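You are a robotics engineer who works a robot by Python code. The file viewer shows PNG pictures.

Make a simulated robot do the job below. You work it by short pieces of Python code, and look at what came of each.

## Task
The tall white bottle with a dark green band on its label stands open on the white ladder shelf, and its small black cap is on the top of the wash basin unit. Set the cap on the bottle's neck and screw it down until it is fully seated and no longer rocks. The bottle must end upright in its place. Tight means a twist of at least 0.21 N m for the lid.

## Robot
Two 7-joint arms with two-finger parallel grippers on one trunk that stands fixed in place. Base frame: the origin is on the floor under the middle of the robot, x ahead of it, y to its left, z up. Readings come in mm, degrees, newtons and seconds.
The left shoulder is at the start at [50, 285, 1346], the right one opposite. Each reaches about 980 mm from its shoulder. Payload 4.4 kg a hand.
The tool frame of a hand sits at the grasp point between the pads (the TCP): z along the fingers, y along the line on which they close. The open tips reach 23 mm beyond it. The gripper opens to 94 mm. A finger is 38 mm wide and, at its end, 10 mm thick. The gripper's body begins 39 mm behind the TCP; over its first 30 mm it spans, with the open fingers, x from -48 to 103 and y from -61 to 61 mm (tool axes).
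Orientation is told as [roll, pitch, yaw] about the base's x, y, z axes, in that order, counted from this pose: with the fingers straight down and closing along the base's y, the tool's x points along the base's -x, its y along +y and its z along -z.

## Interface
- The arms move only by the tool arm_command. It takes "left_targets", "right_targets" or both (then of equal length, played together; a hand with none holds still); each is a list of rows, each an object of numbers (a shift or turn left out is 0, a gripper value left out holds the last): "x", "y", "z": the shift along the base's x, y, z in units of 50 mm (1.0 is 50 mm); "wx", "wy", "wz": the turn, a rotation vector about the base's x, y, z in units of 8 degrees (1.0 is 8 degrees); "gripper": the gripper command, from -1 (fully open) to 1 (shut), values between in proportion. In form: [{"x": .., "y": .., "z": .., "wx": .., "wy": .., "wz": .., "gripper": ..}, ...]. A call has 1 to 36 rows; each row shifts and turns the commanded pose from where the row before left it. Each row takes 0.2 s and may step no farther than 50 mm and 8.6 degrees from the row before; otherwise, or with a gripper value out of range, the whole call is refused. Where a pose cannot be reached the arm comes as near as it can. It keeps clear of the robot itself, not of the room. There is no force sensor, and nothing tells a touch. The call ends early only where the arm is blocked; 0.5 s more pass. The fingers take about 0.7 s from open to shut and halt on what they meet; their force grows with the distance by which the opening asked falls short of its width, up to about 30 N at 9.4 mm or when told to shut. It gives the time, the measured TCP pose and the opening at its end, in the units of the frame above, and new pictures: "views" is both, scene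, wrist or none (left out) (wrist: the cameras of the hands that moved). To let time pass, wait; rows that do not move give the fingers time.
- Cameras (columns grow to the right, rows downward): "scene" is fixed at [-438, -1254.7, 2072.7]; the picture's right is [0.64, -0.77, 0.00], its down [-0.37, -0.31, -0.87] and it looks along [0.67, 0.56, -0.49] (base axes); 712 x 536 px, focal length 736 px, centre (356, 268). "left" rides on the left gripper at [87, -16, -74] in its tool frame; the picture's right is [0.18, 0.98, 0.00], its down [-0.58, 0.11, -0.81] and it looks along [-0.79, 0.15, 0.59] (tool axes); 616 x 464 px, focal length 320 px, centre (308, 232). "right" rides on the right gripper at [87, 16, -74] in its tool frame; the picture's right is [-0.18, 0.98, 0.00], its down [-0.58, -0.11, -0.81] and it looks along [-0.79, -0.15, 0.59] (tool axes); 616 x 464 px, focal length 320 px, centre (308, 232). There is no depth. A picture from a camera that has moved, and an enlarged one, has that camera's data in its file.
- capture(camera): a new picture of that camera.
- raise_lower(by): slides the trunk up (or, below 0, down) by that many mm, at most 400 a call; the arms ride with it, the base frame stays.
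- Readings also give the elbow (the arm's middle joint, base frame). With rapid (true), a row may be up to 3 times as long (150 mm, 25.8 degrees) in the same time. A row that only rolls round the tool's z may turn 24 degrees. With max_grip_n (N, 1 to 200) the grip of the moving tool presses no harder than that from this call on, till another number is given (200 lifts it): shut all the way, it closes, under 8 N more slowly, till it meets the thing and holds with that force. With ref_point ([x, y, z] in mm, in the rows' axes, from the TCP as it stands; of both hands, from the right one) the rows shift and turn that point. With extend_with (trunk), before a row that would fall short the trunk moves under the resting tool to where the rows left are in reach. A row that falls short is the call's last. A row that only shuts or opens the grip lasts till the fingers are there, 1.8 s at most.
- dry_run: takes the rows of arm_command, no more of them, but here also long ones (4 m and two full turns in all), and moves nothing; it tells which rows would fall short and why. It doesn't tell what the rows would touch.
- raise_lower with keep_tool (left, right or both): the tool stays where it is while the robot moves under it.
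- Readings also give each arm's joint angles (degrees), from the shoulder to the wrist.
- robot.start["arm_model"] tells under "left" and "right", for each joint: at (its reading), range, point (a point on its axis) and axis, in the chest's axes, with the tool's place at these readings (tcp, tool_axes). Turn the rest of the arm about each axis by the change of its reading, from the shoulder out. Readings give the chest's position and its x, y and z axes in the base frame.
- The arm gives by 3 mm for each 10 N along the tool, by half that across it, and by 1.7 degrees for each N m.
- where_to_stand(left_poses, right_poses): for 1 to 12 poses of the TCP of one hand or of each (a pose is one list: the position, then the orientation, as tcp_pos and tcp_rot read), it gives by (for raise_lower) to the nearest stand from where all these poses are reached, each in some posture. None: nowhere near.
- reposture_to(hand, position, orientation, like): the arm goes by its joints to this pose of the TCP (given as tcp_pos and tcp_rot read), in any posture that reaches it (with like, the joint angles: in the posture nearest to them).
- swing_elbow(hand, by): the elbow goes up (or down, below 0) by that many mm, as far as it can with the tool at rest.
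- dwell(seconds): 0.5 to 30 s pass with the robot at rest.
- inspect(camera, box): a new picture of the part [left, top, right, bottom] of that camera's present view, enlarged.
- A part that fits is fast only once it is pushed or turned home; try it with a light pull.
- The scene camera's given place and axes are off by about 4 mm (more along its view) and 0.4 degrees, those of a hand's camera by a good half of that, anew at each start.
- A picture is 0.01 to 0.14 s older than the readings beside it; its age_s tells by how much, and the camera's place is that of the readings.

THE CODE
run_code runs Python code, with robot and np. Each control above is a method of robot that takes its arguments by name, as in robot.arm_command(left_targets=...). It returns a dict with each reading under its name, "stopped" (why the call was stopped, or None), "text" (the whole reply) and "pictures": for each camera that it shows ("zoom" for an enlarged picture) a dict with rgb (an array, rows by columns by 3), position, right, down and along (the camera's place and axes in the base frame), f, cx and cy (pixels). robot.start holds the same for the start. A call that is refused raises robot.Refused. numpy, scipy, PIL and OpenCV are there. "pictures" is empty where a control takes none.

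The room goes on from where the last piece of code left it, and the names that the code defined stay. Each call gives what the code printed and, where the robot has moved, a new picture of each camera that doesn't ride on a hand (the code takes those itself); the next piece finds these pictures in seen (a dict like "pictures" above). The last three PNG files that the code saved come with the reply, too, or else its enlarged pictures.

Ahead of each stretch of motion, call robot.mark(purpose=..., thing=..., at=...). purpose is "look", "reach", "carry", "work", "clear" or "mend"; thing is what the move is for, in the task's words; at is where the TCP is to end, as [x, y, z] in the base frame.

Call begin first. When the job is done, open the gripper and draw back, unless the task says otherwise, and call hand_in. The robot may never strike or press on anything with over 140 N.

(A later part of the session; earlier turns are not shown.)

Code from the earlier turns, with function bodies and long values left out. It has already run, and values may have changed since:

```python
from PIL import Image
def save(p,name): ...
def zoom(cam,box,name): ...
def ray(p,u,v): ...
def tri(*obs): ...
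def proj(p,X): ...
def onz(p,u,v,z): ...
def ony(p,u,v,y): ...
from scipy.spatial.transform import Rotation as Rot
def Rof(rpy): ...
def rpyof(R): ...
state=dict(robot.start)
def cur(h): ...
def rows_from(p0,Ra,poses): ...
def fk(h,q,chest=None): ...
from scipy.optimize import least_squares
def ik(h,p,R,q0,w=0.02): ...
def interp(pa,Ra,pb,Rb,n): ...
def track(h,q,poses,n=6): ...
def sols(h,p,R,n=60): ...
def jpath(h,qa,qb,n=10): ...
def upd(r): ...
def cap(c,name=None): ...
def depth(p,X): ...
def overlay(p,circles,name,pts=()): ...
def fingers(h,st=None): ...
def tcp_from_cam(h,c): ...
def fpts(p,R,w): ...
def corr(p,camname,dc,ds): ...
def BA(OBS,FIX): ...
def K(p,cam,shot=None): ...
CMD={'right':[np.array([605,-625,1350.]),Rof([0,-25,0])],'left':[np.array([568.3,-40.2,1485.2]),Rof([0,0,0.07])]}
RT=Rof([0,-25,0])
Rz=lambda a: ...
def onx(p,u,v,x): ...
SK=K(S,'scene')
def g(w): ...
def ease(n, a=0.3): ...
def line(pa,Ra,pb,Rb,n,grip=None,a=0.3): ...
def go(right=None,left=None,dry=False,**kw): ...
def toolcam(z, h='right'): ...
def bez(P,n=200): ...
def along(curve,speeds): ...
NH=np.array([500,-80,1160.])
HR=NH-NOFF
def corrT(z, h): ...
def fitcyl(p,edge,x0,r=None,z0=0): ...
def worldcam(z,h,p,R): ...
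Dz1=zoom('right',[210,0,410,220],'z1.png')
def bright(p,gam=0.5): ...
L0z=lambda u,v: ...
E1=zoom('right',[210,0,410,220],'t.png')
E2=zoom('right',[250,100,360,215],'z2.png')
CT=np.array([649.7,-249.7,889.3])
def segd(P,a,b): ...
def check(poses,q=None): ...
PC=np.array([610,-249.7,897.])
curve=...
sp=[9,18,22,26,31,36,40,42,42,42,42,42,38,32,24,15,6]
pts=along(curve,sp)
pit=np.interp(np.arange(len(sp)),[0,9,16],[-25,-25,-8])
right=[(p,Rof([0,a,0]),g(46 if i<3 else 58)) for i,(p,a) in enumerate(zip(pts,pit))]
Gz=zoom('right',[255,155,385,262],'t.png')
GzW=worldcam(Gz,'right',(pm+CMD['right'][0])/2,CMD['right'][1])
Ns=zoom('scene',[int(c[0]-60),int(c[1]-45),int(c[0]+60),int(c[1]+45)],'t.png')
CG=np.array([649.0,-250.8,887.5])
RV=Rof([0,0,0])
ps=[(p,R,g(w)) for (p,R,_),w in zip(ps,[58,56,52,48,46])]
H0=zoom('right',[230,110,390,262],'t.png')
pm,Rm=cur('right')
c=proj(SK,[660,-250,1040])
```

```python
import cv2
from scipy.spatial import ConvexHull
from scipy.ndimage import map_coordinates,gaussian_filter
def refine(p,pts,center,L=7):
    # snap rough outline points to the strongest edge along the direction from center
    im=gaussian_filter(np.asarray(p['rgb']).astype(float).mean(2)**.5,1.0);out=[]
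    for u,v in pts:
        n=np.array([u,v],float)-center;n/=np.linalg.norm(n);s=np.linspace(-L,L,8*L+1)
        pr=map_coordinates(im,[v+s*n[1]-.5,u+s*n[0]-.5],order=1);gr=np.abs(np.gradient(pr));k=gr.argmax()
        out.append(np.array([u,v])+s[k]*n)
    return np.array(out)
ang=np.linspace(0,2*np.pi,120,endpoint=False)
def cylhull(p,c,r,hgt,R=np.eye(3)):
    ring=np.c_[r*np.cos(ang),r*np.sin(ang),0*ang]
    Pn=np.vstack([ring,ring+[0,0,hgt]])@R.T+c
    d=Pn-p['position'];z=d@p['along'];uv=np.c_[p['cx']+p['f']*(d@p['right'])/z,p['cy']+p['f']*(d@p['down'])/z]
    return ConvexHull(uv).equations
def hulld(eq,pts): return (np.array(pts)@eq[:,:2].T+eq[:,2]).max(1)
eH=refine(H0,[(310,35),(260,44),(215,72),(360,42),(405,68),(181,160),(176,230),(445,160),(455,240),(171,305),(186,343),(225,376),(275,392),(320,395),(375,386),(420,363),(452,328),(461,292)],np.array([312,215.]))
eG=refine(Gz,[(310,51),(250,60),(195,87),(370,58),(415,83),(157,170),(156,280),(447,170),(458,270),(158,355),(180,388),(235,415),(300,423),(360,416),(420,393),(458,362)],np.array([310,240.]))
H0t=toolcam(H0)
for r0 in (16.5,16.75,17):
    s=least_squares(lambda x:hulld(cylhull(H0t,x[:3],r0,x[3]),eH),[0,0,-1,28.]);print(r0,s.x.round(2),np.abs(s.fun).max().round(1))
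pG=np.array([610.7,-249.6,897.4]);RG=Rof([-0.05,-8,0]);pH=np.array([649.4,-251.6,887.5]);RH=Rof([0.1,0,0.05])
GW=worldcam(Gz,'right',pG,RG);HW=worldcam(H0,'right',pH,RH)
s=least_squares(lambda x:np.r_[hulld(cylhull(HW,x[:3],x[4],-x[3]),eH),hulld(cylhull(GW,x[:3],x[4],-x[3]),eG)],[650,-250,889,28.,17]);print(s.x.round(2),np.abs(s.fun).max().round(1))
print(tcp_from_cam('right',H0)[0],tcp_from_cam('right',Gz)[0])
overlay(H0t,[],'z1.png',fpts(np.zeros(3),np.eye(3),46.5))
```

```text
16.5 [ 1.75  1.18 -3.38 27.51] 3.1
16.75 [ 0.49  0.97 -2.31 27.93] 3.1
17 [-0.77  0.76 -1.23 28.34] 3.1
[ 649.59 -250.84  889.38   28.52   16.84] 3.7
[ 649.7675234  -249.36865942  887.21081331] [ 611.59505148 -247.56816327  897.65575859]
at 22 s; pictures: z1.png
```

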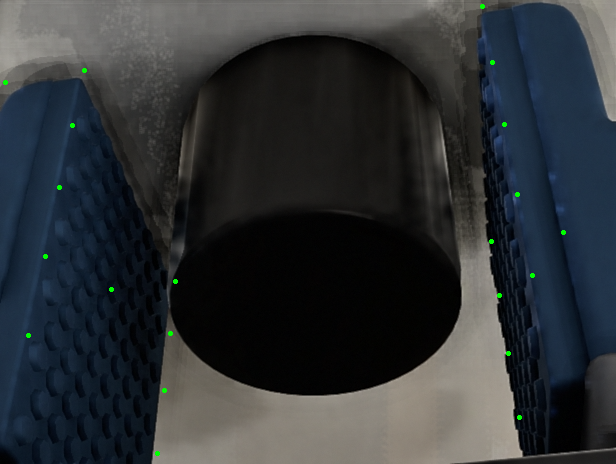

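```python
CG=CG+[0,0.7,0]
r=go(right=[(CG,RV,g(42)),(CG,RV,1.0)],max_grip_n=24)
H1=zoom('right',[230,110,390,262],'z1.png')
NK=np.array([499.5,-80.5,1158.])
HOV=NK+[0,0,12+26.5]
curve=np.vstack([np.linspace(CG,CG+[-3,0,3],4),bez([CG+[-3,0,3],CG+[-25,0,7],[560,-250,890],[530,-250,1000],[510,-220,1240],[500,-140,1225],HOV])[1:]])
n=30
sp=np.r_[4,9,14,17,[19]*21,16,13,10,7,3]
pts=along(curve,sp)
yw=np.cumsum(np.r_[0,4,[8.55]*27,8.0]);yw=yw/yw[-1]*242
right=[(p,Rz(a)@RV,None) for p,a in zip(pts,yw)]
check(right);go(right,dry=True)
```

```text
stopped: None t 22.4
left [498.7, -79.9, 1034.7] [-172.8, 90.0, -82.7] 48.9 [39.1, 23.0, -68.8, 95.4, -47.1, 27.0, -88.5] [305.5, 432.2, 1045.7]
right [648.5, -250.1, 887.0] [0.2, 0.0, 0.1] 33.0 [60.7, 34.1, -85.1, 76.5, 68.9, -73.1, 44.3] [362.7, -503.8, 1168.7]
chest [1.6, 1.3, 1345.6]
["right joints allow a turn about the tool's z of: [130.0, -220.0]"]
[ 646. -250.  890.] [0. 0. 0.] leaf 4 138 cam-bottle 113 tcp-bottle 244 [ 61.  35. -85.  78.  69. -73.  45.]
[ 638. -250.  892.] [0. 0. 4.] leaf 7 140 cam-bottle 116 tcp-bottle 238 [ 61.  36. -86.  80.  69. -73.  42.]
[ 625. -250.  895.] [ 0.  0. 13.] leaf 12 143 cam-bottle 125 tcp-bottle 230 [ 61.  37. -87.  82.  69. -73.  35.]
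[ 611. -250.  902.] [ 0.  0. 21.] leaf 17 145 cam-bottle 135 tcp-bottle 219 [ 62.  39. -88.  86.  69. -73.  29.]
[ 598. -249.  913.] [ 0.  0. 30.] leaf 22 144 cam-bottle 145 tcp-bottle 208 [ 63.  40. -89.  90.  69. -74.  23.]
[ 586. -248.  927.] [ 0.  0. 38.] leaf 24 141 cam-bottle 156 tcp-bottle 198 [ 64.  42. -89.  93.  69. -75.  16.]
[ 577. -246.  942.] [ 0.  0. 47.] leaf 28 135 cam-bottle 166 tcp-bottle 188 [ 65.  43. -90.  96.  70. -76.   9.]
[ 569. -245.  958.] [ 0.  0. 55.] leaf 34 129 cam-bottle 174 tcp-bottle 181 [ 67.  44. -90.  99.  71. -76.   2.]
[ 562. -242.  974.] [ 0.  0. 64.] leaf 42 121 cam-bottle 181 tcp-bottle 174 [ 68.  45. -91. 101.  71. -77.  -5.]
[ 556. -240.  990.] [ 0.  0. 72.] leaf 48 113 cam-bottle 185 tcp-bottle 170 [ 70.  45. -91. 103.  72. -78. -12.]
[ 550. -237. 1007.] [ 0.  0. 81.] leaf 54 104 cam-bottle 188 tcp-bottle 165 [ 71.  46. -91. 105.  73. -80. -20.]
[ 545. -234. 1024.] [ 0.  0. 89.] leaf 60 96 cam-bottle 189 tcp-bottle 161 [ 73.  46. -91. 107.  75. -81. -27.]
[ 540. -231. 1041.] [ 0.  0. 98.] leaf 65 89 cam-bottle 189 tcp-bottle 156 [ 75.  46. -91. 108.  76. -82. -35.]
[ 536. -227. 1057.] [  0.   0. 106.] leaf 71 83 cam-bottle 186 tcp-bottle 151 [ 76.  47. -91. 110.  77. -83. -42.]
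[ 532. -222. 1074.] [  0.   0. 115.] leaf 76 77 cam-bottle 181 tcp-bottle 146 [ 78.  47. -91. 111.  79. -84. -49.]
[ 528. -217. 1091.] [  0.   0. 123.] leaf 81 72 cam-bottle 175 tcp-bottle 140 [ 79.  46. -90. 112.  80. -85. -57.]
[ 525. -212. 1107.] [  0.   0. 132.] leaf 86 71 cam-bottle 167 tcp-bottle 134 [ 81.  46. -90. 113.  82. -86. -64.]
[ 521. -206. 1124.] [  0.   0. 140.] leaf 92 74 cam-bottle 159 tcp-bottle 127 [ 82.  46. -89. 114.  83. -88. -72.]
[ 518. -199. 1140.] [  0.   0. 149.] leaf 99 82 cam-bottle 151 tcp-bottle 120 [ 84.  45. -89. 115.  85. -89. -79.]
[ 515. -191. 1155.] [  0.   0. 157.] leaf 108 95 cam-bottle 142 tcp-bottle 112 [ 85.  44. -88. 115.  86. -90. -86.]
[ 512. -181. 1170.] [  0.   0. 166.] leaf 119 112 cam-bottle 133 tcp-bottle 102 [ 86.  43. -88. 116.  87. -91. -94.]
[ 509. -170. 1184.] [  0.   0. 174.] leaf 132 131 cam-bottle 125 tcp-bottle 94 [  87.   42.  -87.  116.   89.  -92. -101.]
[ 506. -157. 1196.] [   0.    0. -177.] leaf 145 153 cam-bottle 116 tcp-bottle 85 [  88.   40.  -86.  115.   90.  -93. -108.]
[ 504. -142. 1204.] [   0.    0. -169.] leaf 159 175 cam-bottle 108 tcp-bottle 76 [  89.   38.  -86.  115.   91.  -94. -114.]
[ 502. -124. 1208.] [   0.    0. -160.] leaf 173 198 cam-bottle 101 tcp-bottle 65 [  89.   36.  -86.  114.   91.  -94. -121.]
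[ 501. -110. 1207.] [   0.    0. -152.] leaf 183 217 cam-bottle 94 tcp-bottle 55 [  89.   34.  -86.  114.   91.  -94. -128.]
[ 500.  -98. 1204.] [   0.    0. -143.] leaf 190 234 cam-bottle 90 tcp-bottle 47 [  89.   32.  -86.  113.   91.  -94. -136.]
[ 500.  -89. 1200.] [   0.    0. -134.] leaf 195 250 cam-bottle 88 tcp-bottle 41 [  89.   31.  -86.  113.   90.  -93. -144.]
[ 500.  -83. 1198.] [   0.    0. -126.] leaf 199 263 cam-bottle 88 tcp-bottle 38 [  89.   30.  -86.  112.   90.  -93. -152.]
[ 500.  -80. 1196.] [   0.    0. -118.] leaf 200 274 cam-bottle 88 tcp-bottle 37 [  89.   30.  -87.  112.   90.  -93. -160.]
right_targets 30 max step 17.8 max turn 8.5
every row is in reach
at 22 s; pictures: scene, z1.png
```

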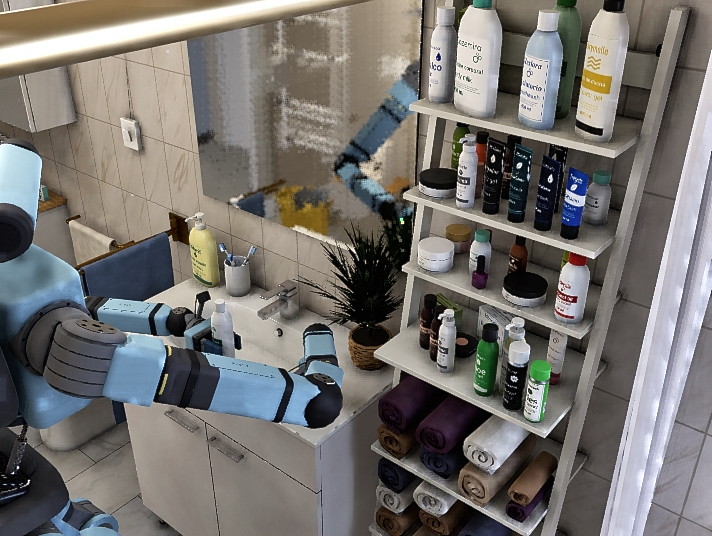

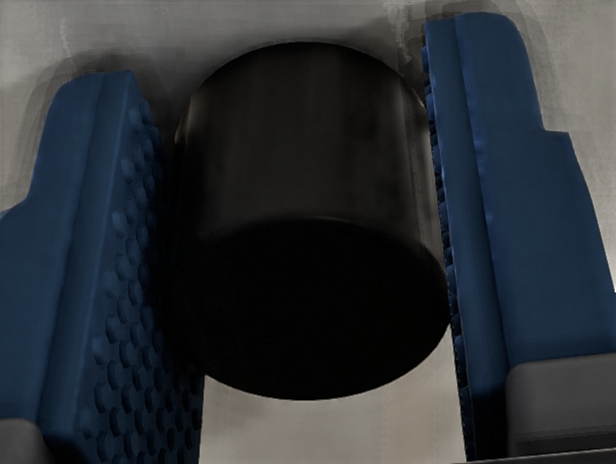

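```python
Ry=lambda a: Rot.from_euler('y',a,degrees=True).as_matrix()
pit=np.interp(np.arange(30),[0,1,4,14],[-2,-4,-4,0])
right=[(p,Ry(b)@Rz(a)@RV,None) for p,a,b in zip(pts,yw,pit)]
robot.mark(purpose='carry',thing='small black cap',at=(NK+[0,0,6]).tolist())
r=go(right)
I0=cap('right','right.png')
Iz=zoom('right',[200,20,420,262],'z1.png')
c=proj(SK,NK+[0,0,10]);Is=zoom('scene',[int(c[0]-40),int(c[1]-30),int(c[0]+40),int(c[1]+30)],'z2.png')
```

```text
stopped: None t 28.8
left [498.9, -79.7, 1034.5] [166.5, 89.9, -103.6] 48.9 [39.1, 23.0, -69.1, 95.0, -46.2, 27.0, -89.6] [301.4, 431.7, 1047.8]
right [499.4, -80.3, 1196.6] [0.2, 0.2, -118.0] 33.0 [88.7, 29.4, -87.2, 111.8, 89.4, -92.3, -159.6] [426.3, -474.5, 1341.2]
chest [0.5, -1.0, 1349.4]
["right joints allow a turn about the tool's z of: [330.0, -10.0]"]
at 29 s; pictures: scene, right.png, z1.png, z2.png
```

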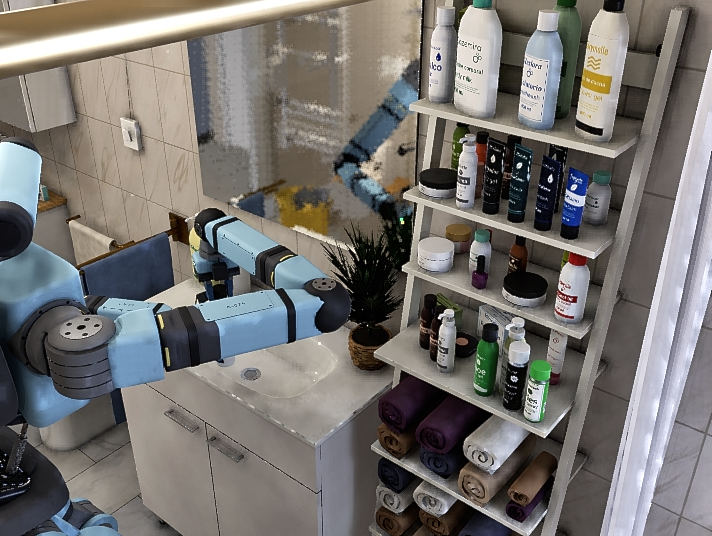

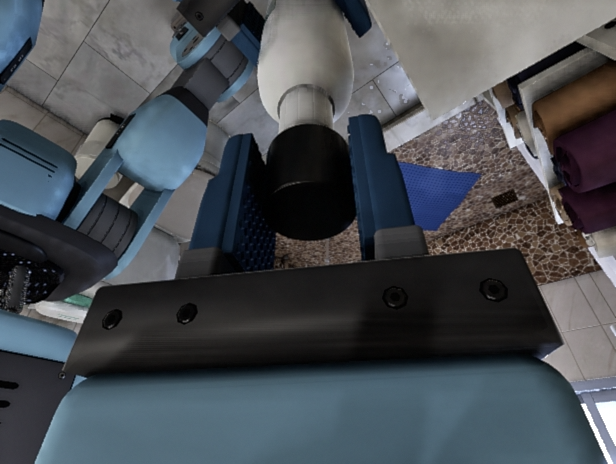

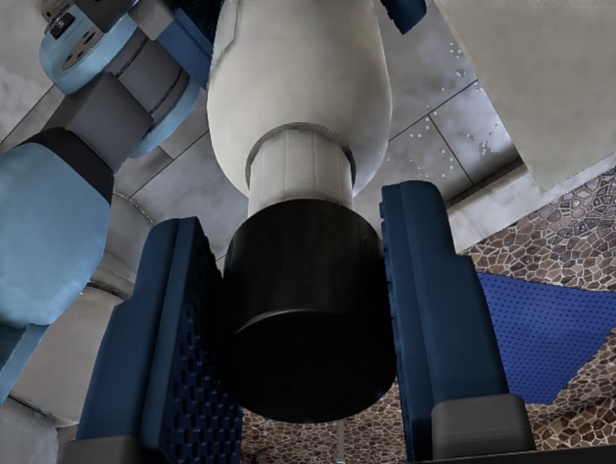

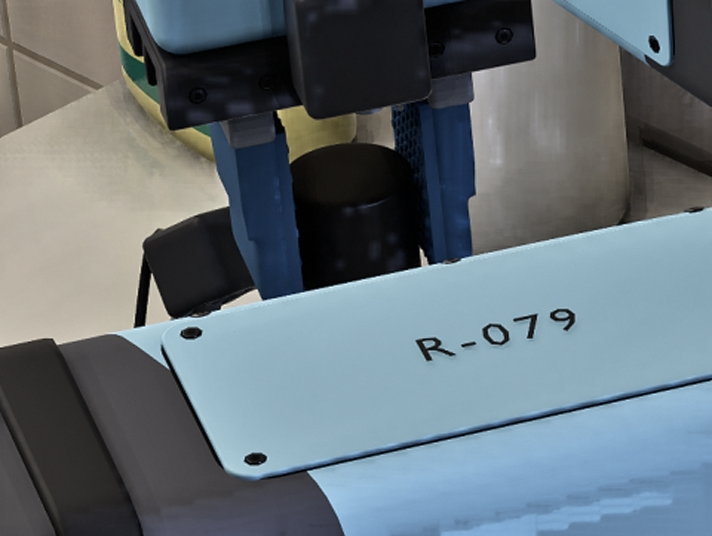

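```python
Iz2=zoom('right',[255,70,360,150],'t.png')
bright(Iz2,.8).save('z1.png')
Iz3=zoom('right',[240,115,380,250],'t.png')
bright(Iz3,.45).save('z2.png')
Ns2=Image.fromarray(np.asarray(Ns['rgb'])).crop((280,90,400,210)).resize((720,720),Image.BICUBIC);Ns2.save('z3.png')
```

```text
at 29 s; pictures: t.png, z2.png, z3.png
```

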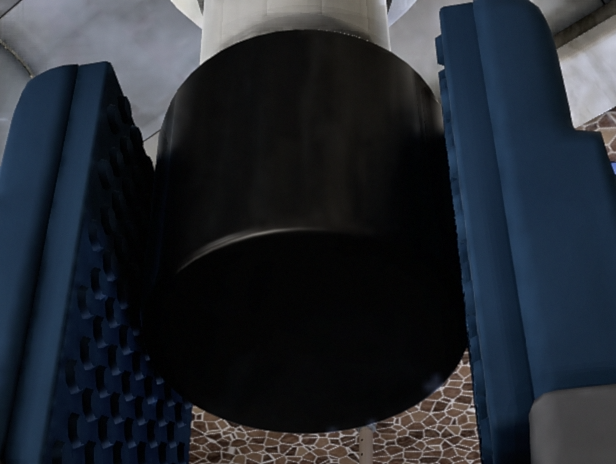

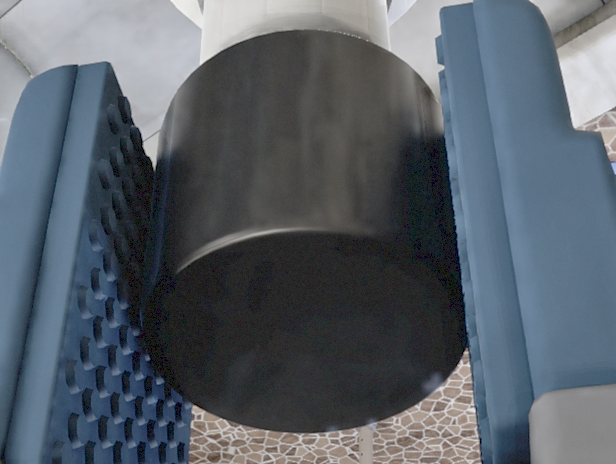

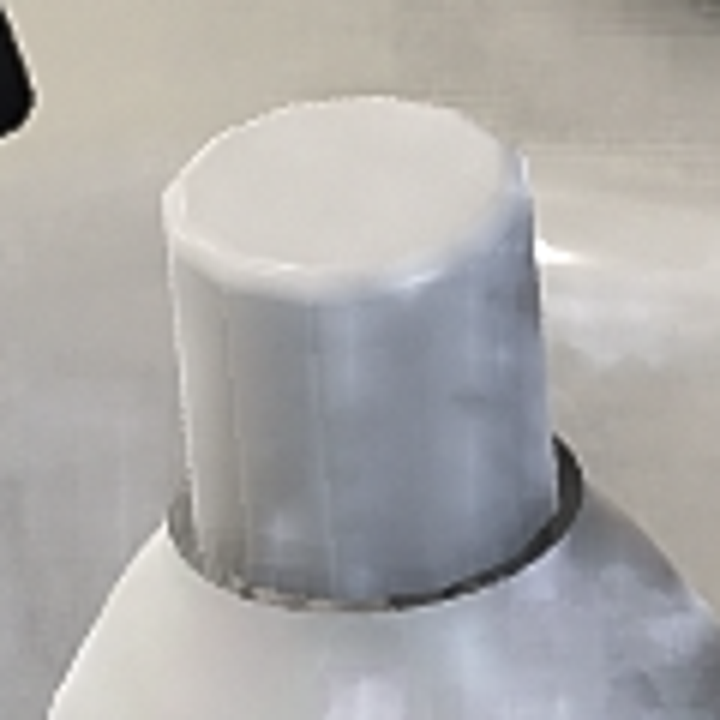

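```python
bright(Iz2,.9).save('z1.png');bright(Is,.55).save('z2.png')
```

```text
at 29 s; pictures: z1.png, z2.png
```

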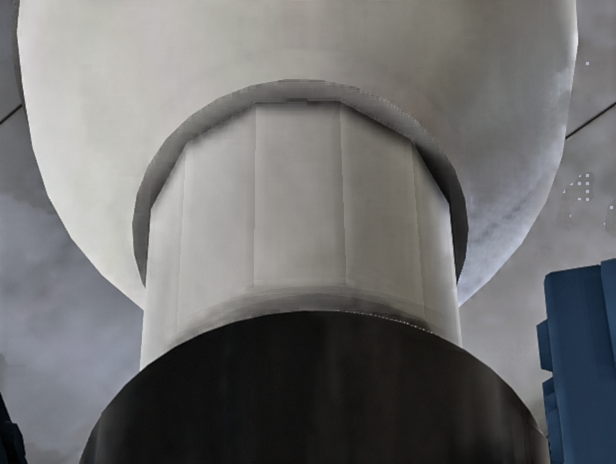

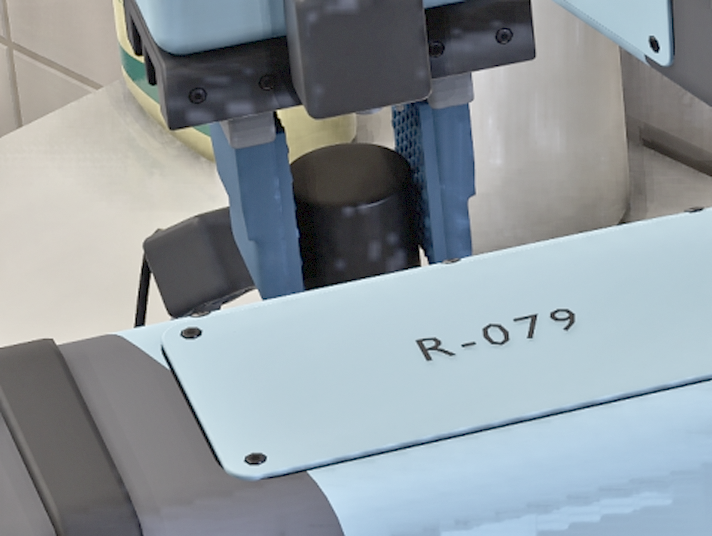

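```python
def ringd(p,c,r,pts,R=np.eye(3)):
    return hulld(cylhull(p,np.array(c),r,1e-3,R),pts)
rI=np.array([(300,80),(245,88),(185,124),(147,170),(134,220),(139,275),(355,87),(410,115),(452,170),(467,225),(460,275)],float)
rE=np.array([(320,41),(250,50),(190,78),(158,118),(380,50),(425,75),(443,108)],float)
rS=np.array([(168,520),(200,572),(270,604),(350,613),(450,598),(540,555),(582,490),(560,440)])/6+[280,90]
cI=refine(Iz3,[(305,30),(250,40),(200,66),(172,103),(360,38),(405,62),(435,100),(300,432),(240,424),(200,409),(370,422),(430,392),(462,355)],np.array([305,230.]),4)
pI=np.array([499.5,-80.4,1196.5]);RI=Rz(242)@RV;RI=Rof([0.1,0.1,-118])
pE=np.array([497.9,-80.2,1166.9]);RE=Rof([0.1,-24.9,-0.1])
IW=worldcam(Iz2,'right',pI,RI);IW3=worldcam(Iz3,'right',pI,RI);EW=worldcam(E2,'right',pE,RE);NsK=K(Ns,'scene');IsK=K(Is,'scene')
for rc in (16.6,16.85,17.1):
    s=least_squares(lambda x:hulld(cylhull(toolcam(Iz3),x[:3],rc,x[3]),cI),[0,0,-1,28.]);print('cap in tool',rc,s.x.round(2),np.abs(s.fun).max().round(1))
s=least_squares(lambda x:np.r_[ringd(IW,x[:3],x[3],rI),ringd(EW,x[:3],x[3],rE)],[500,-80,1135,14.]);print('ring, two hand views',s.x.round(2),np.abs(s.fun).max().round(1))
ring=s.x.copy()
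s=least_squares(lambda x:np.r_[ringd(IW,x[:3],x[3],rI),ringd(EW,x[:3],x[3],rE),3*ringd(NsK,x[:3],x[3],rS)],[500,-80,1135,14.]);print('ring, + scene',s.x.round(2),np.abs(s.fun).max().round(1))
for r0 in (13.8,14,14.2):
    s=least_squares(lambda x:ringd(IW,x[:3],r0,rI),[500,-80,1135]);print('ring one view',r0,s.x.round(2))
print('scene ring at z',onz(NsK,375/6+280,510/6+90,ring[2]),'neck top',onz(NsK,347/6+280,198/6+90,ring[2]+24),'cap top',onz(IsK,352,175,1196.5+1.5))
```

```text
cap in tool 16.6 [-0.64 -0.35 -2.37 28.87] 0.8
cap in tool 16.85 [-1.93 -0.58 -1.28 29.3 ] 0.8
cap in tool 17.1 [-3.22 -0.81 -0.2  29.74] 0.8
ring, two hand views [ 498.14  -80.08 1136.95   13.41] 4.8
ring, + scene [ 498.14  -80.14 1136.88   13.42] 4.9
ring one view 13.8 [ 496.61  -81.86 1133.23]
ring one view 14 [ 495.8   -82.87 1131.23]
ring one view 14.2 [ 494.99  -83.87 1129.24]
scene ring at z [ 497.2  -81.3 1137. ] neck top [ 497.7  -81.2 1161. ] cap top [ 500.5  -81.8 1198. ]
at 29 s; pictures: none, as the robot has not moved
```

```python
RS=CMD['right'][1]
Lref=cap('left');Lz0=zoom('left',[430,30,590,150],'t.png')
def shift(a,b):
    A_=cv2.cvtColor(np.asarray(a['rgb']).astype(np.uint8),cv2.COLOR_RGB2GRAY).astype(np.float32);B_=cv2.cvtColor(np.asarray(b['rgb']).astype(np.uint8),cv2.COLOR_RGB2GRAY).astype(np.float32)
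    (dx,dy),resp=cv2.phaseCorrelate(A_,B_,cv2.createHanningWindow(A_.shape[::-1],cv2.CV_32F));return np.round(np.degrees(np.array([dx,dy])/a['f']),3),round(resp,2)
def probe(name='z1.png'):
    z=zoom('left',[430,30,590,150],'t.png');print('left view shift deg',shift(Lz0,z))
    z=zoom('right',[235,70,385,262],'t.png');bright(z,.6).save(name);return z
P1=np.array([498.8,-79.4,1182.5])
r=go(right=line(*CMD['right'],P1,RS,4))
J1=probe()
```

```text
stopped: None t 29.9
left [498.8, -79.9, 1034.7] [179.6, 90.0, -90.2] 48.9 [39.1, 23.0, -69.1, 95.0, -46.2, 27.0, -89.6] [301.4, 431.7, 1047.8]
right [499.3, -79.1, 1183.4] [0.3, 0.2, -118.3] 33.0 [87.5, 29.3, -88.0, 111.8, 88.0, -91.4, -159.3] [425.2, -476.3, 1336.0]
chest [0.4, -1.1, 1349.4]
["right joints allow a turn about the tool's z of: [330.0, -10.0]"]
left view shift deg (array([ 0.024, -0.004]), 0.95)
at 30 s; pictures: scene, t.png, z1.png
```

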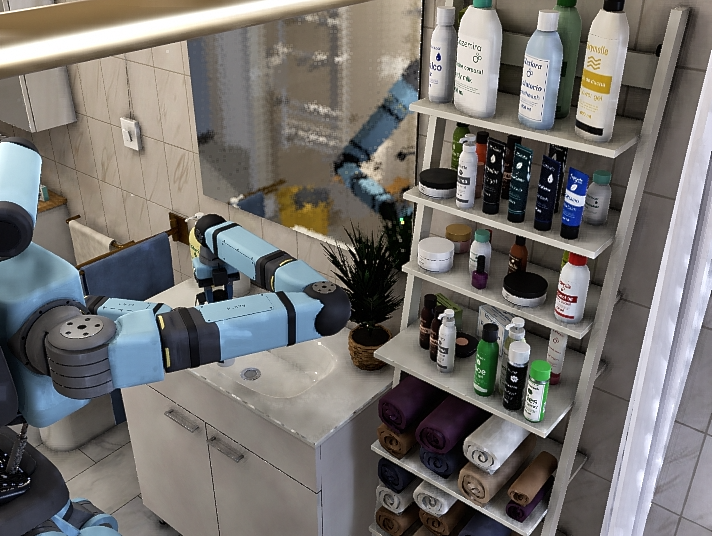

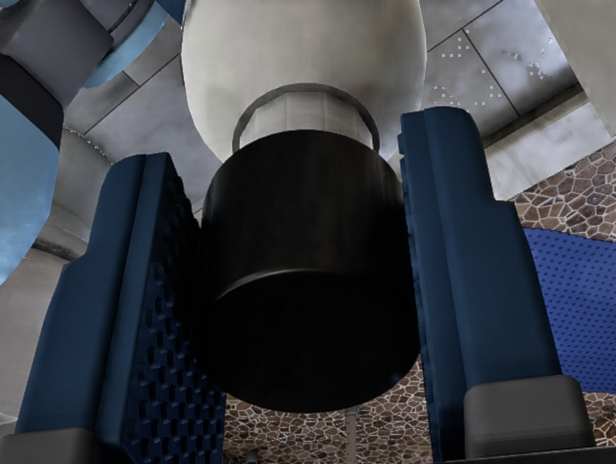

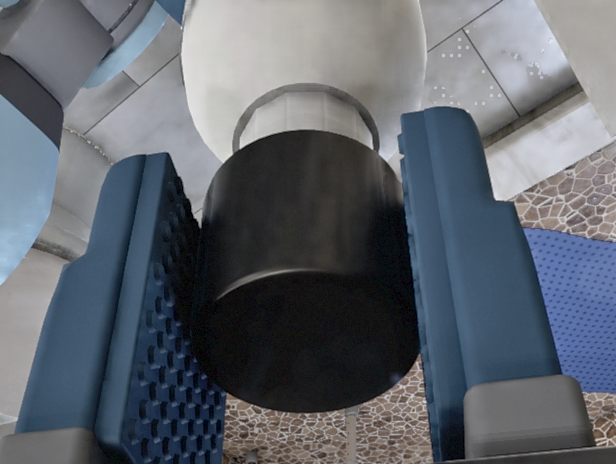

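```python
P2=P1+[0,0,-11]
r=go(right=line(*CMD['right'],P2,RS,4))
J2=probe()
```

```text
stopped: None t 31.0
left [498.8, -79.9, 1034.6] [169.5, 90.0, -100.6] 48.9 [38.9, 23.0, -69.0, 94.9, -46.2, 27.1, -89.7] [300.4, 433.3, 1050.0]
right [498.9, -79.6, 1172.4] [0.3, 0.2, -118.3] 33.0 [87.1, 29.3, -89.2, 111.7, 87.2, -90.3, -159.4] [423.5, -473.9, 1332.7]
chest [1.3, -0.2, 1351.9]
["right joints allow a turn about the tool's z of: [330.0, -10.0]"]
left view shift deg (array([0.017, 0.002]), 0.96)
at 31 s; pictures: scene, t.png, z1.png
```

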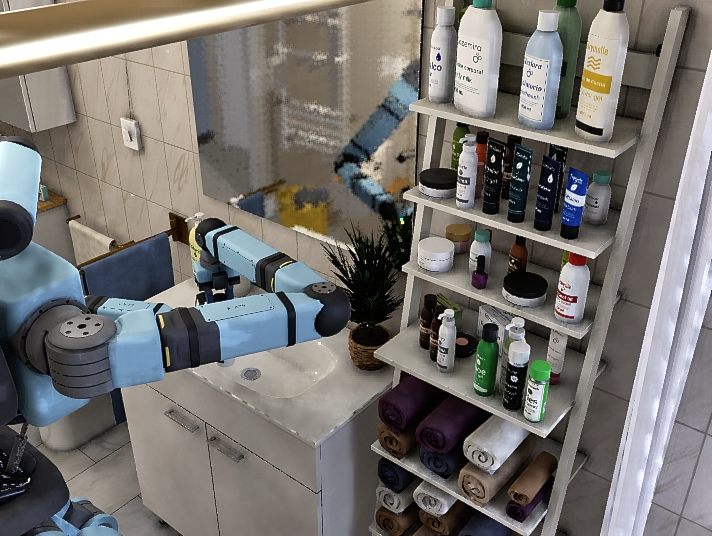

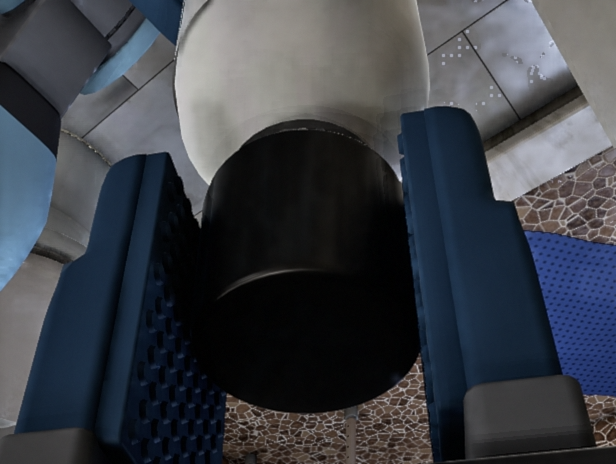

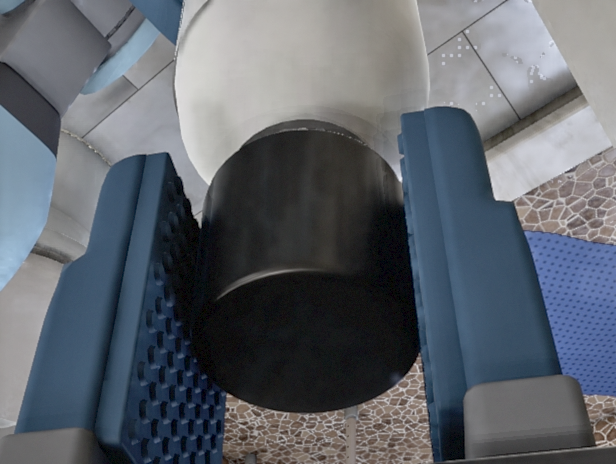

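```python
P3=P2+[0,0,-7]
r=go(right=line(*CMD['right'],P3,RS,3))
J3=probe()
Lnow=cap('left','left.png')
print(tcp_from_cam('left',Lnow)[0],tcp_from_cam('left',Lref)[0])
```

```text
stopped: None t 31.8
left [498.9, -79.7, 1033.3] [-6.0, 89.9, 84.1] 48.9 [38.9, 23.0, -69.1, 94.8, -46.2, 27.1, -89.8] [300.4, 433.3, 1050.0]
right [499.2, -78.9, 1166.2] [0.2, 0.3, -118.3] 33.0 [86.6, 29.4, -89.4, 111.7, 86.6, -89.9, -159.4] [422.5, -474.5, 1327.2]
chest [1.3, -0.2, 1351.9]
["right joints allow a turn about the tool's z of: [330.0, -10.0]"]
left view shift deg (array([ 0.124, -0.148]), 0.9)
[ 496.88976088  -80.74609082 1032.53023202] [ 498.93679681  -80.68460195 1035.93866181]
at 32 s; pictures: scene, t.png, z1.png, left.png
```

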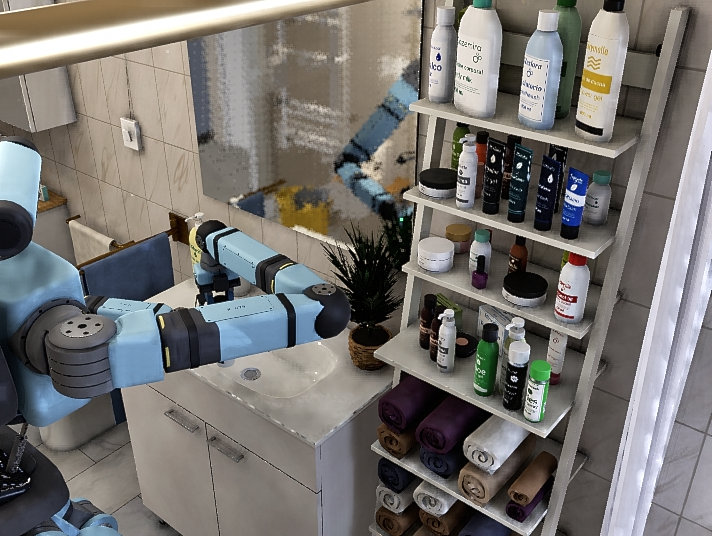

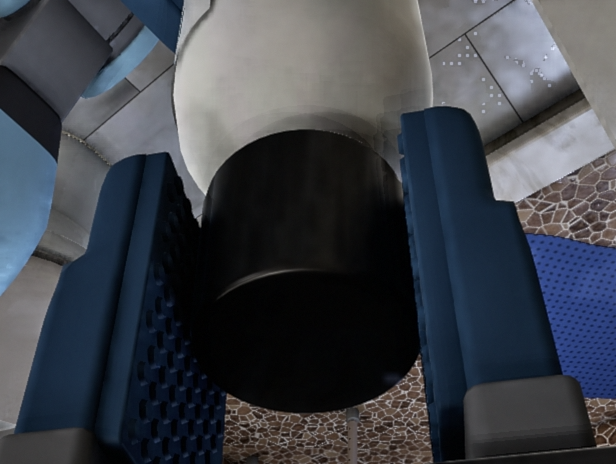

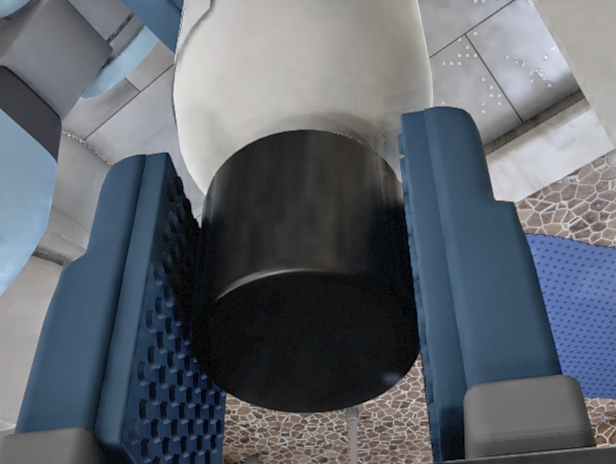

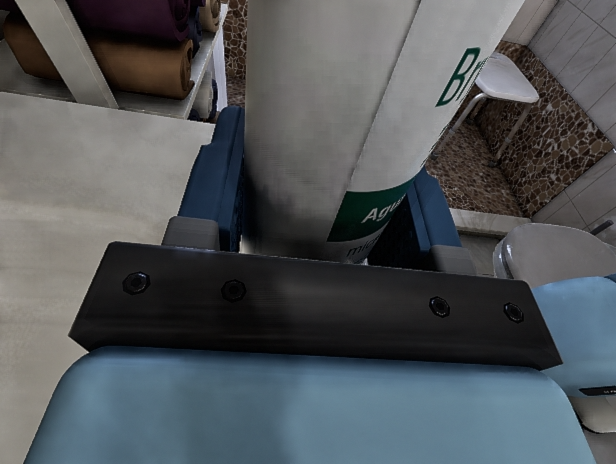

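```python
P4=P3+[0,0,-2.5]
robot.mark(purpose='work',thing='small black cap',at=P4.tolist())
YAW=242.
steps=[6,14]+[20]*10+[13,7]
ps=[(P3+[0,0,-1.5],RS,None)]
a=YAW
for i,s in enumerate(steps):
    a-=s;ps.append((P4,Rz(a)@RV,None))
YAW=a;print(YAW)
r=go(right=ps)
J4=probe()
c=proj(SK,NK+[0,0,-10]);Js=zoom('scene',[int(c[0]-40),int(c[1]-30),int(c[0]+40),int(c[1]+30)],'z2.png')
cap('right','right.png');
```

```text
2.0
stopped: None t 35.1
left [498.8, -80.2, 1035.4] [124.5, 89.5, -145.5] 48.9 [38.8, 22.9, -68.8, 94.8, -45.7, 27.3, -89.8] [302.6, 430.4, 1048.8]
right [499.7, -80.2, 1164.6] [0.2, 0.4, 2.2] 33.0 [81.2, 29.0, -83.4, 111.5, 83.9, -94.8, 79.5] [423.8, -470.2, 1294.3]
chest [0.9, 0.2, 1350.0]
["right joints allow a turn about the tool's z of: [90.0, -250.0]"]
left view shift deg (array([-0.495,  0.496]), 0.77)
at 35 s; pictures: scene, z1.png, z2.png, right.png
```

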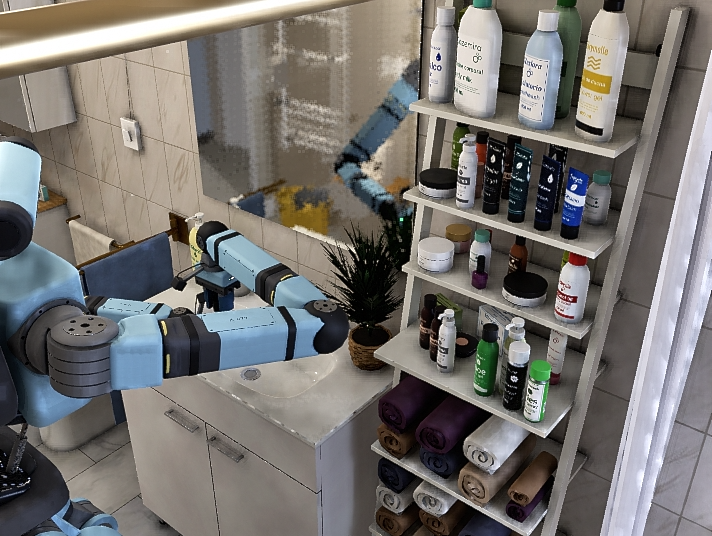

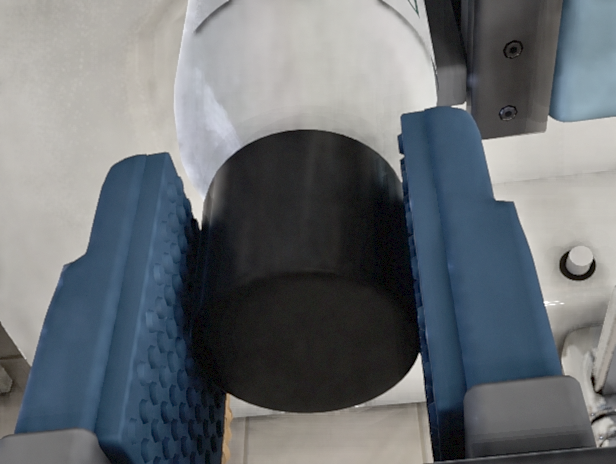

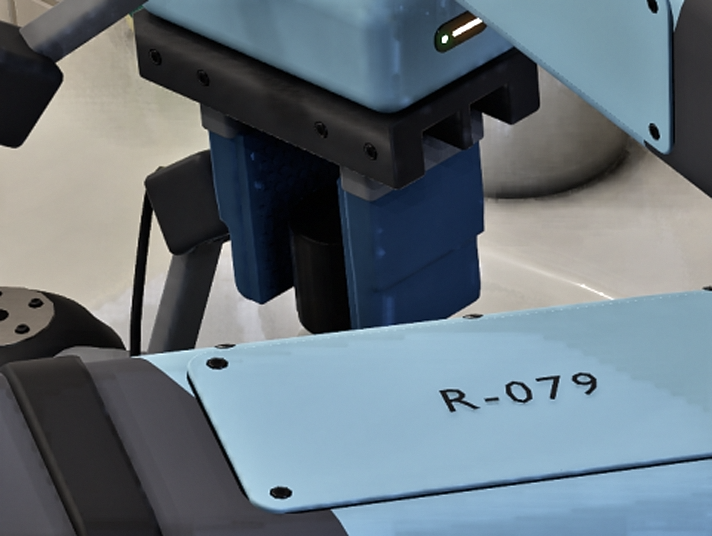

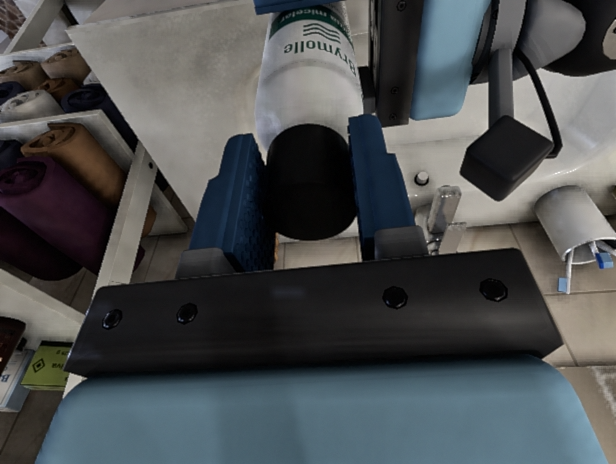

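```python
RL0=Rof([179.6,90.0,-90.2])
def lrot():
    return Rot.from_matrix(Rof(state['left_tcp_rot'])@RL0.T).as_rotvec(degrees=True).round(2)
print('left rotvec',lrot())
def camR(c): return Rot.from_matrix(np.array([c['right'],c['down'],c['along']]).T).as_matrix()
def imgrot(a,b):
    ga,gb=[cv2.cvtColor(np.asarray(p['rgb']).astype(np.uint8),cv2.COLOR_RGB2GRAY) for p in(a,b)]
    m=np.zeros_like(ga);m[5:110,5:235]=255;m[5:260,535:610]=255;m[110:225,470:540]=255
    f=cv2.goodFeaturesToTrack(ga,300,0.01,5,mask=m)
    f2,st,_=cv2.calcOpticalFlowPyrLK(ga,gb,f,None,winSize=(15,15),maxLevel=2)
    f,f2=f[st[:,0]==1,0]+.5,f2[st[:,0]==1,0]+.5
    Rc=camR(a)
    da=np.c_[(f-[a['cx'],a['cy']])/a['f'],np.ones(len(f))];db=np.c_[(f2-[a['cx'],a['cy']])/a['f'],np.ones(len(f))]
    da=(da/np.linalg.norm(da,axis=1)[:,None])@Rc.T;db=(db/np.linalg.norm(db,axis=1)[:,None])@Rc.T
    far=f[:,0]>300
    dist=np.where(far,1800.,650.)[:,None]
    def res(x):
        Pw=da*dist-x[3:];Pw/=np.linalg.norm(Pw,axis=1)[:,None]
        return np.r_[(Rot.from_rotvec(np.radians(x[:3])).apply(db)-Pw).ravel()*320,x[3:]*.15]
    s=least_squares(res,np.zeros(6),loss='soft_l1',f_scale=.3);return s.x.round(2),len(f)
L4=cap('left');print('cam',Rot.from_matrix(camR(L4)@camR(Lref).T).as_rotvec(degrees=True).round(2),imgrot(Lref,L4), 'earlier',imgrot(Lref,Lnow))
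```

```text
left rotvec [-0.28  0.41 -0.2 ]
cam [-0.32  0.51 -0.1 ] (array([-0.26,  0.37,  0.04, -0.71,  2.62,  0.53]), 300) earlier (array([ 0.11,  0.01, -0.01,  0.31, -0.85, -1.26]), 300)
at 35 s; pictures: none, as the robot has not moved
```

```python
P5=P4+[-1.2,-0.3,-1.8]
a=YAW-7;ps=[(P5,Rz(a)@RV,None)]
for s in [14,16,16,14,10,5]:
    a-=s;ps.append((P5,Rz(a)@RV,None))
YAW=a;print(YAW)
r=go(right=ps)
J5=probe()
L5=cap('left','left.png');print('left rotvec',lrot(),'cam',Rot.from_matrix(camR(L5)@camR(Lref).T).as_rotvec(degrees=True).round(2),imgrot(Lref,L5))
c=proj(SK,NK+[0,0,-10]);Js=zoom('scene',[int(c[0]-40),int(c[1]-30),int(c[0]+40),int(c[1]+30)],'z2.png')
```

```text
-80.0
stopped: None t 36.8
left [498.5, -80.4, 1035.2] [62.9, 89.9, 152.1] 49.0 [39.0, 22.8, -69.0, 94.3, -45.8, 28.3, -90.1] [301.4, 429.8, 1051.5]
right [499.9, -78.9, 1162.8] [0.0, 0.1, -79.2] 33.2 [77.2, 28.6, -79.6, 111.6, 81.1, -97.9, 160.6] [419.5, -468.8, 1271.4]
chest [0.3, -0.1, 1352.0]
["right joints allow a turn about the tool's z of: [10.0, -330.0]"]
left view shift deg (array([-0.894, -0.55 ]), 0.74)
left rotvec [ 0.05  0.09 -1.  ] cam [-0.    0.15 -0.84] (array([ 0.07,  0.04, -0.86,  1.14, -0.83, -0.63]), 298)
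at 37 s; pictures: scene, z1.png, left.png, z2.png
```

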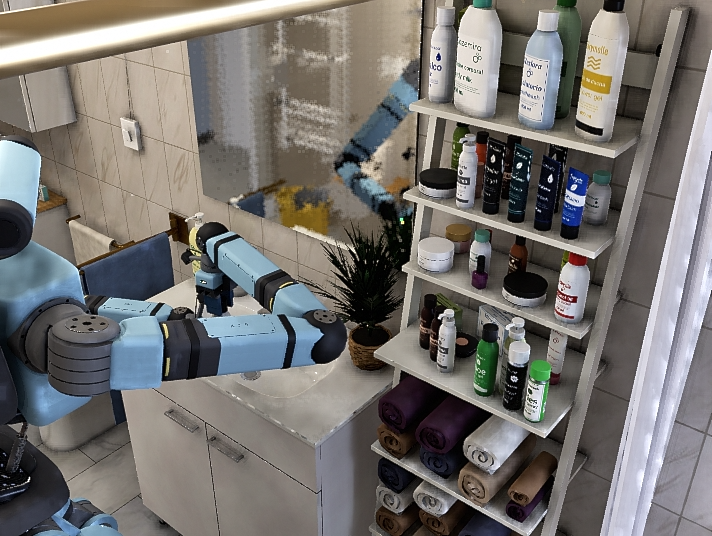

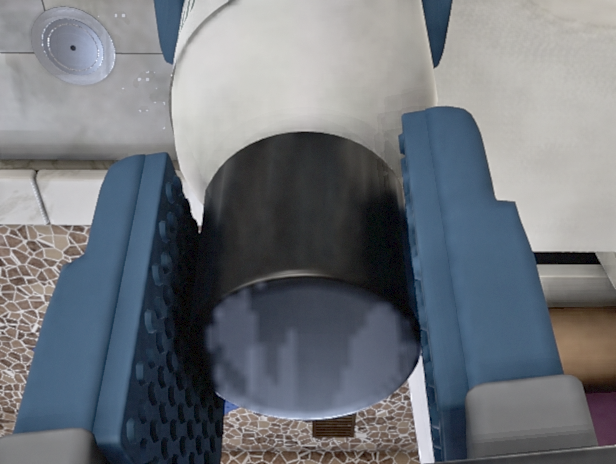

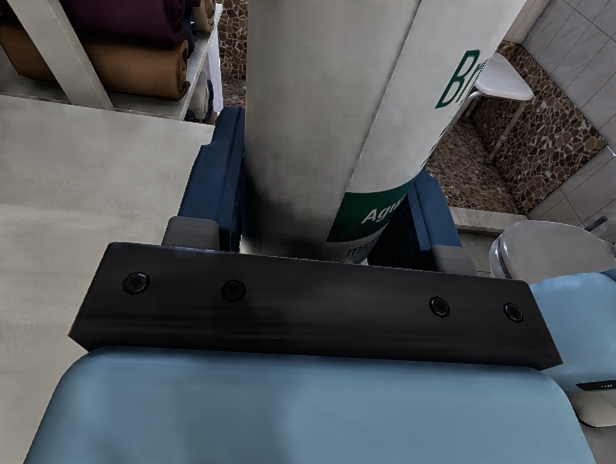

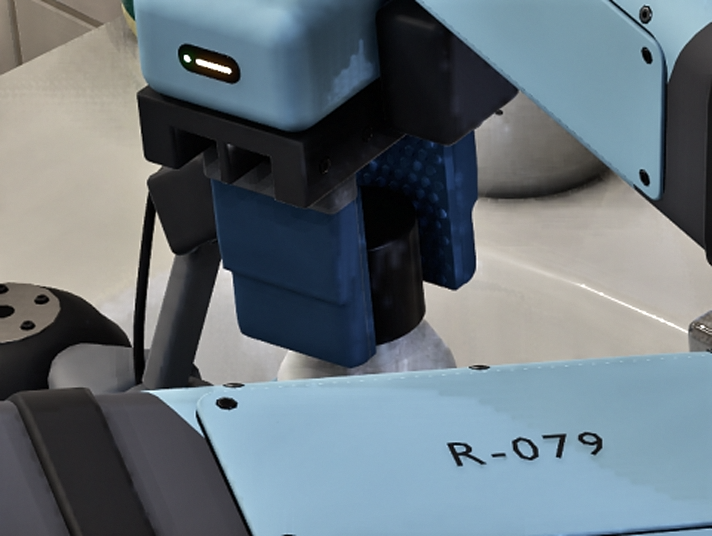

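```python
RG2=np.array([497.0,-80.0,1166.0])
robot.mark(purpose='reach',thing='tall white bottle with a dark green band',at=RG2.tolist())
p0,R0_=CMD['right']
ps=[(p0,R0_,g(52))]+line(p0,R0_,RG2,RT,12,a=0.16)
go(right=ps,dry=True)
r=go(right=ps)
K0=zoom('right',[210,0,410,220],'z1.png')
K1=zoom('right',[240,90,370,225],'t.png');bright(K1,.7).save('z2.png')
c=proj(SK,NK+[0,0,-10]);Js=zoom('scene',[int(c[0]-40),int(c[1]-30),int(c[0]+40),int(c[1]+30)],'z3.png')
print('left rotvec',lrot())
```

```text
right_targets 13 max step 0.6 max turn 8.2
every row is in reach
stopped: None t 39.9
left [498.3, -80.5, 1035.8] [-166.8, 90.0, -76.8] 49.0 [38.4, 22.7, -68.8, 94.3, -46.0, 27.5, -90.5] [302.1, 431.8, 1050.8]
right [497.2, -79.4, 1166.1] [-0.2, -24.8, 0.1] 52.0 [86.6, 30.2, -93.2, 121.9, 60.1, -88.6, 92.7] [424.1, -482.1, 1333.1]
chest [1.5, 0.4, 1357.0]
["right joints allow a turn about the tool's z of: [100.0, -280.0]"]
left rotvec [ 0.   0.  -0.2]
at 40 s; pictures: scene, t.png, z2.png, z3.png
```

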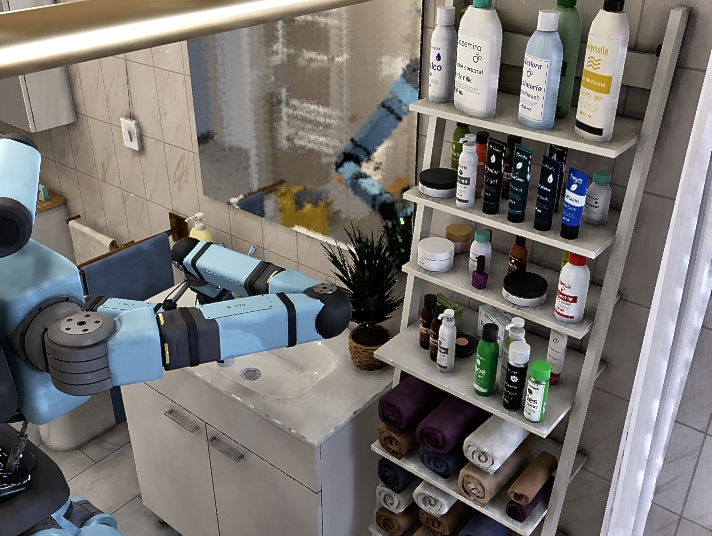

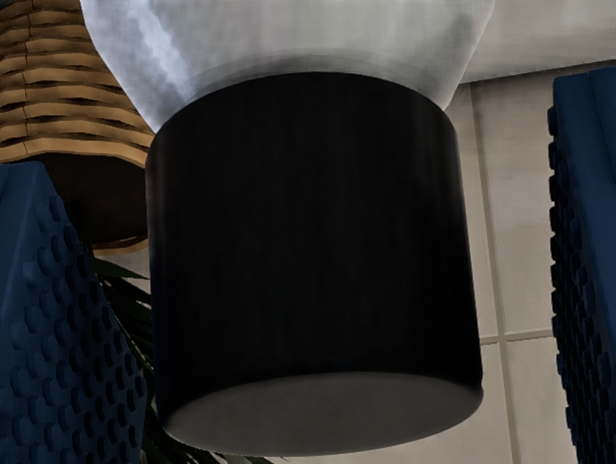

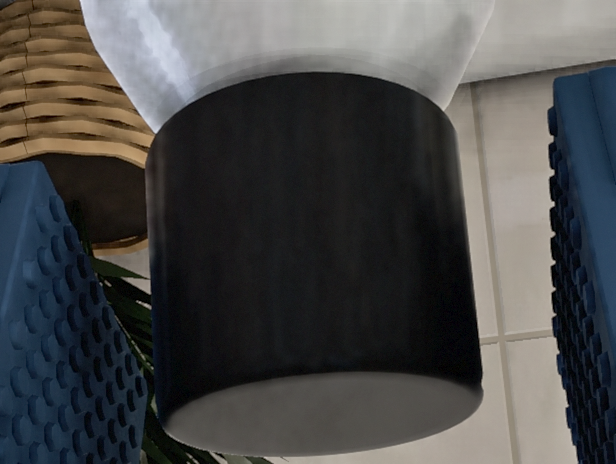

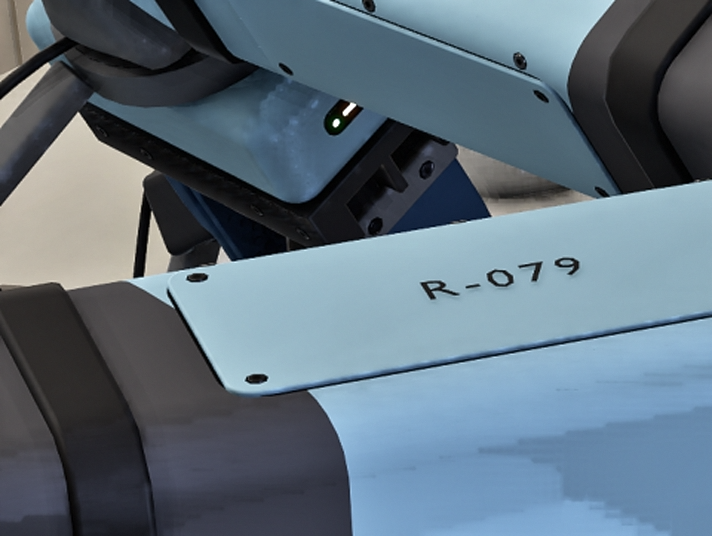

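```python
cK=refine(K1,[(320,72),(260,78),(200,100),(165,128),(380,80),(430,100),(149,230),(153,330),(459,160),(470,270),(479,360),(200,447),(290,456),(380,445),(450,425)],np.array([315,260.]),4)
pK=np.array([497.1,-79.7,1166.1]);RK=Rof([-0.1,-24.9,0.05])
KW=worldcam(K1,'right',pK,RK)
def f(x):
    R=Rot.from_rotvec(np.radians([x[4],x[5],0])).as_matrix()
    return np.r_[hulld(cylhull(KW,x[:3],16.75,x[3],R),cK),x[5]*.5]
s=least_squares(f,[498,-80,1137,28.5,0,0]);print('cap bottom centre, height, tilt',s.x.round(2),np.abs(s.fun).max().round(1))
a=np.asarray(Dz1['rgb']).astype(np.uint8);b=np.asarray(K0['rgb']).astype(np.uint8)
Image.fromarray(np.hstack([a[:,100:500],b[:,100:500],np.asarray(E1['rgb']).astype(np.uint8)[:,100:500]])).save('z1.png')
```

```text
cap bottom centre, height, tilt [ 497.21  -80.11 1138.69   28.63   -0.31   -0.36] 1.7
at 40 s; pictures: z1.png
```

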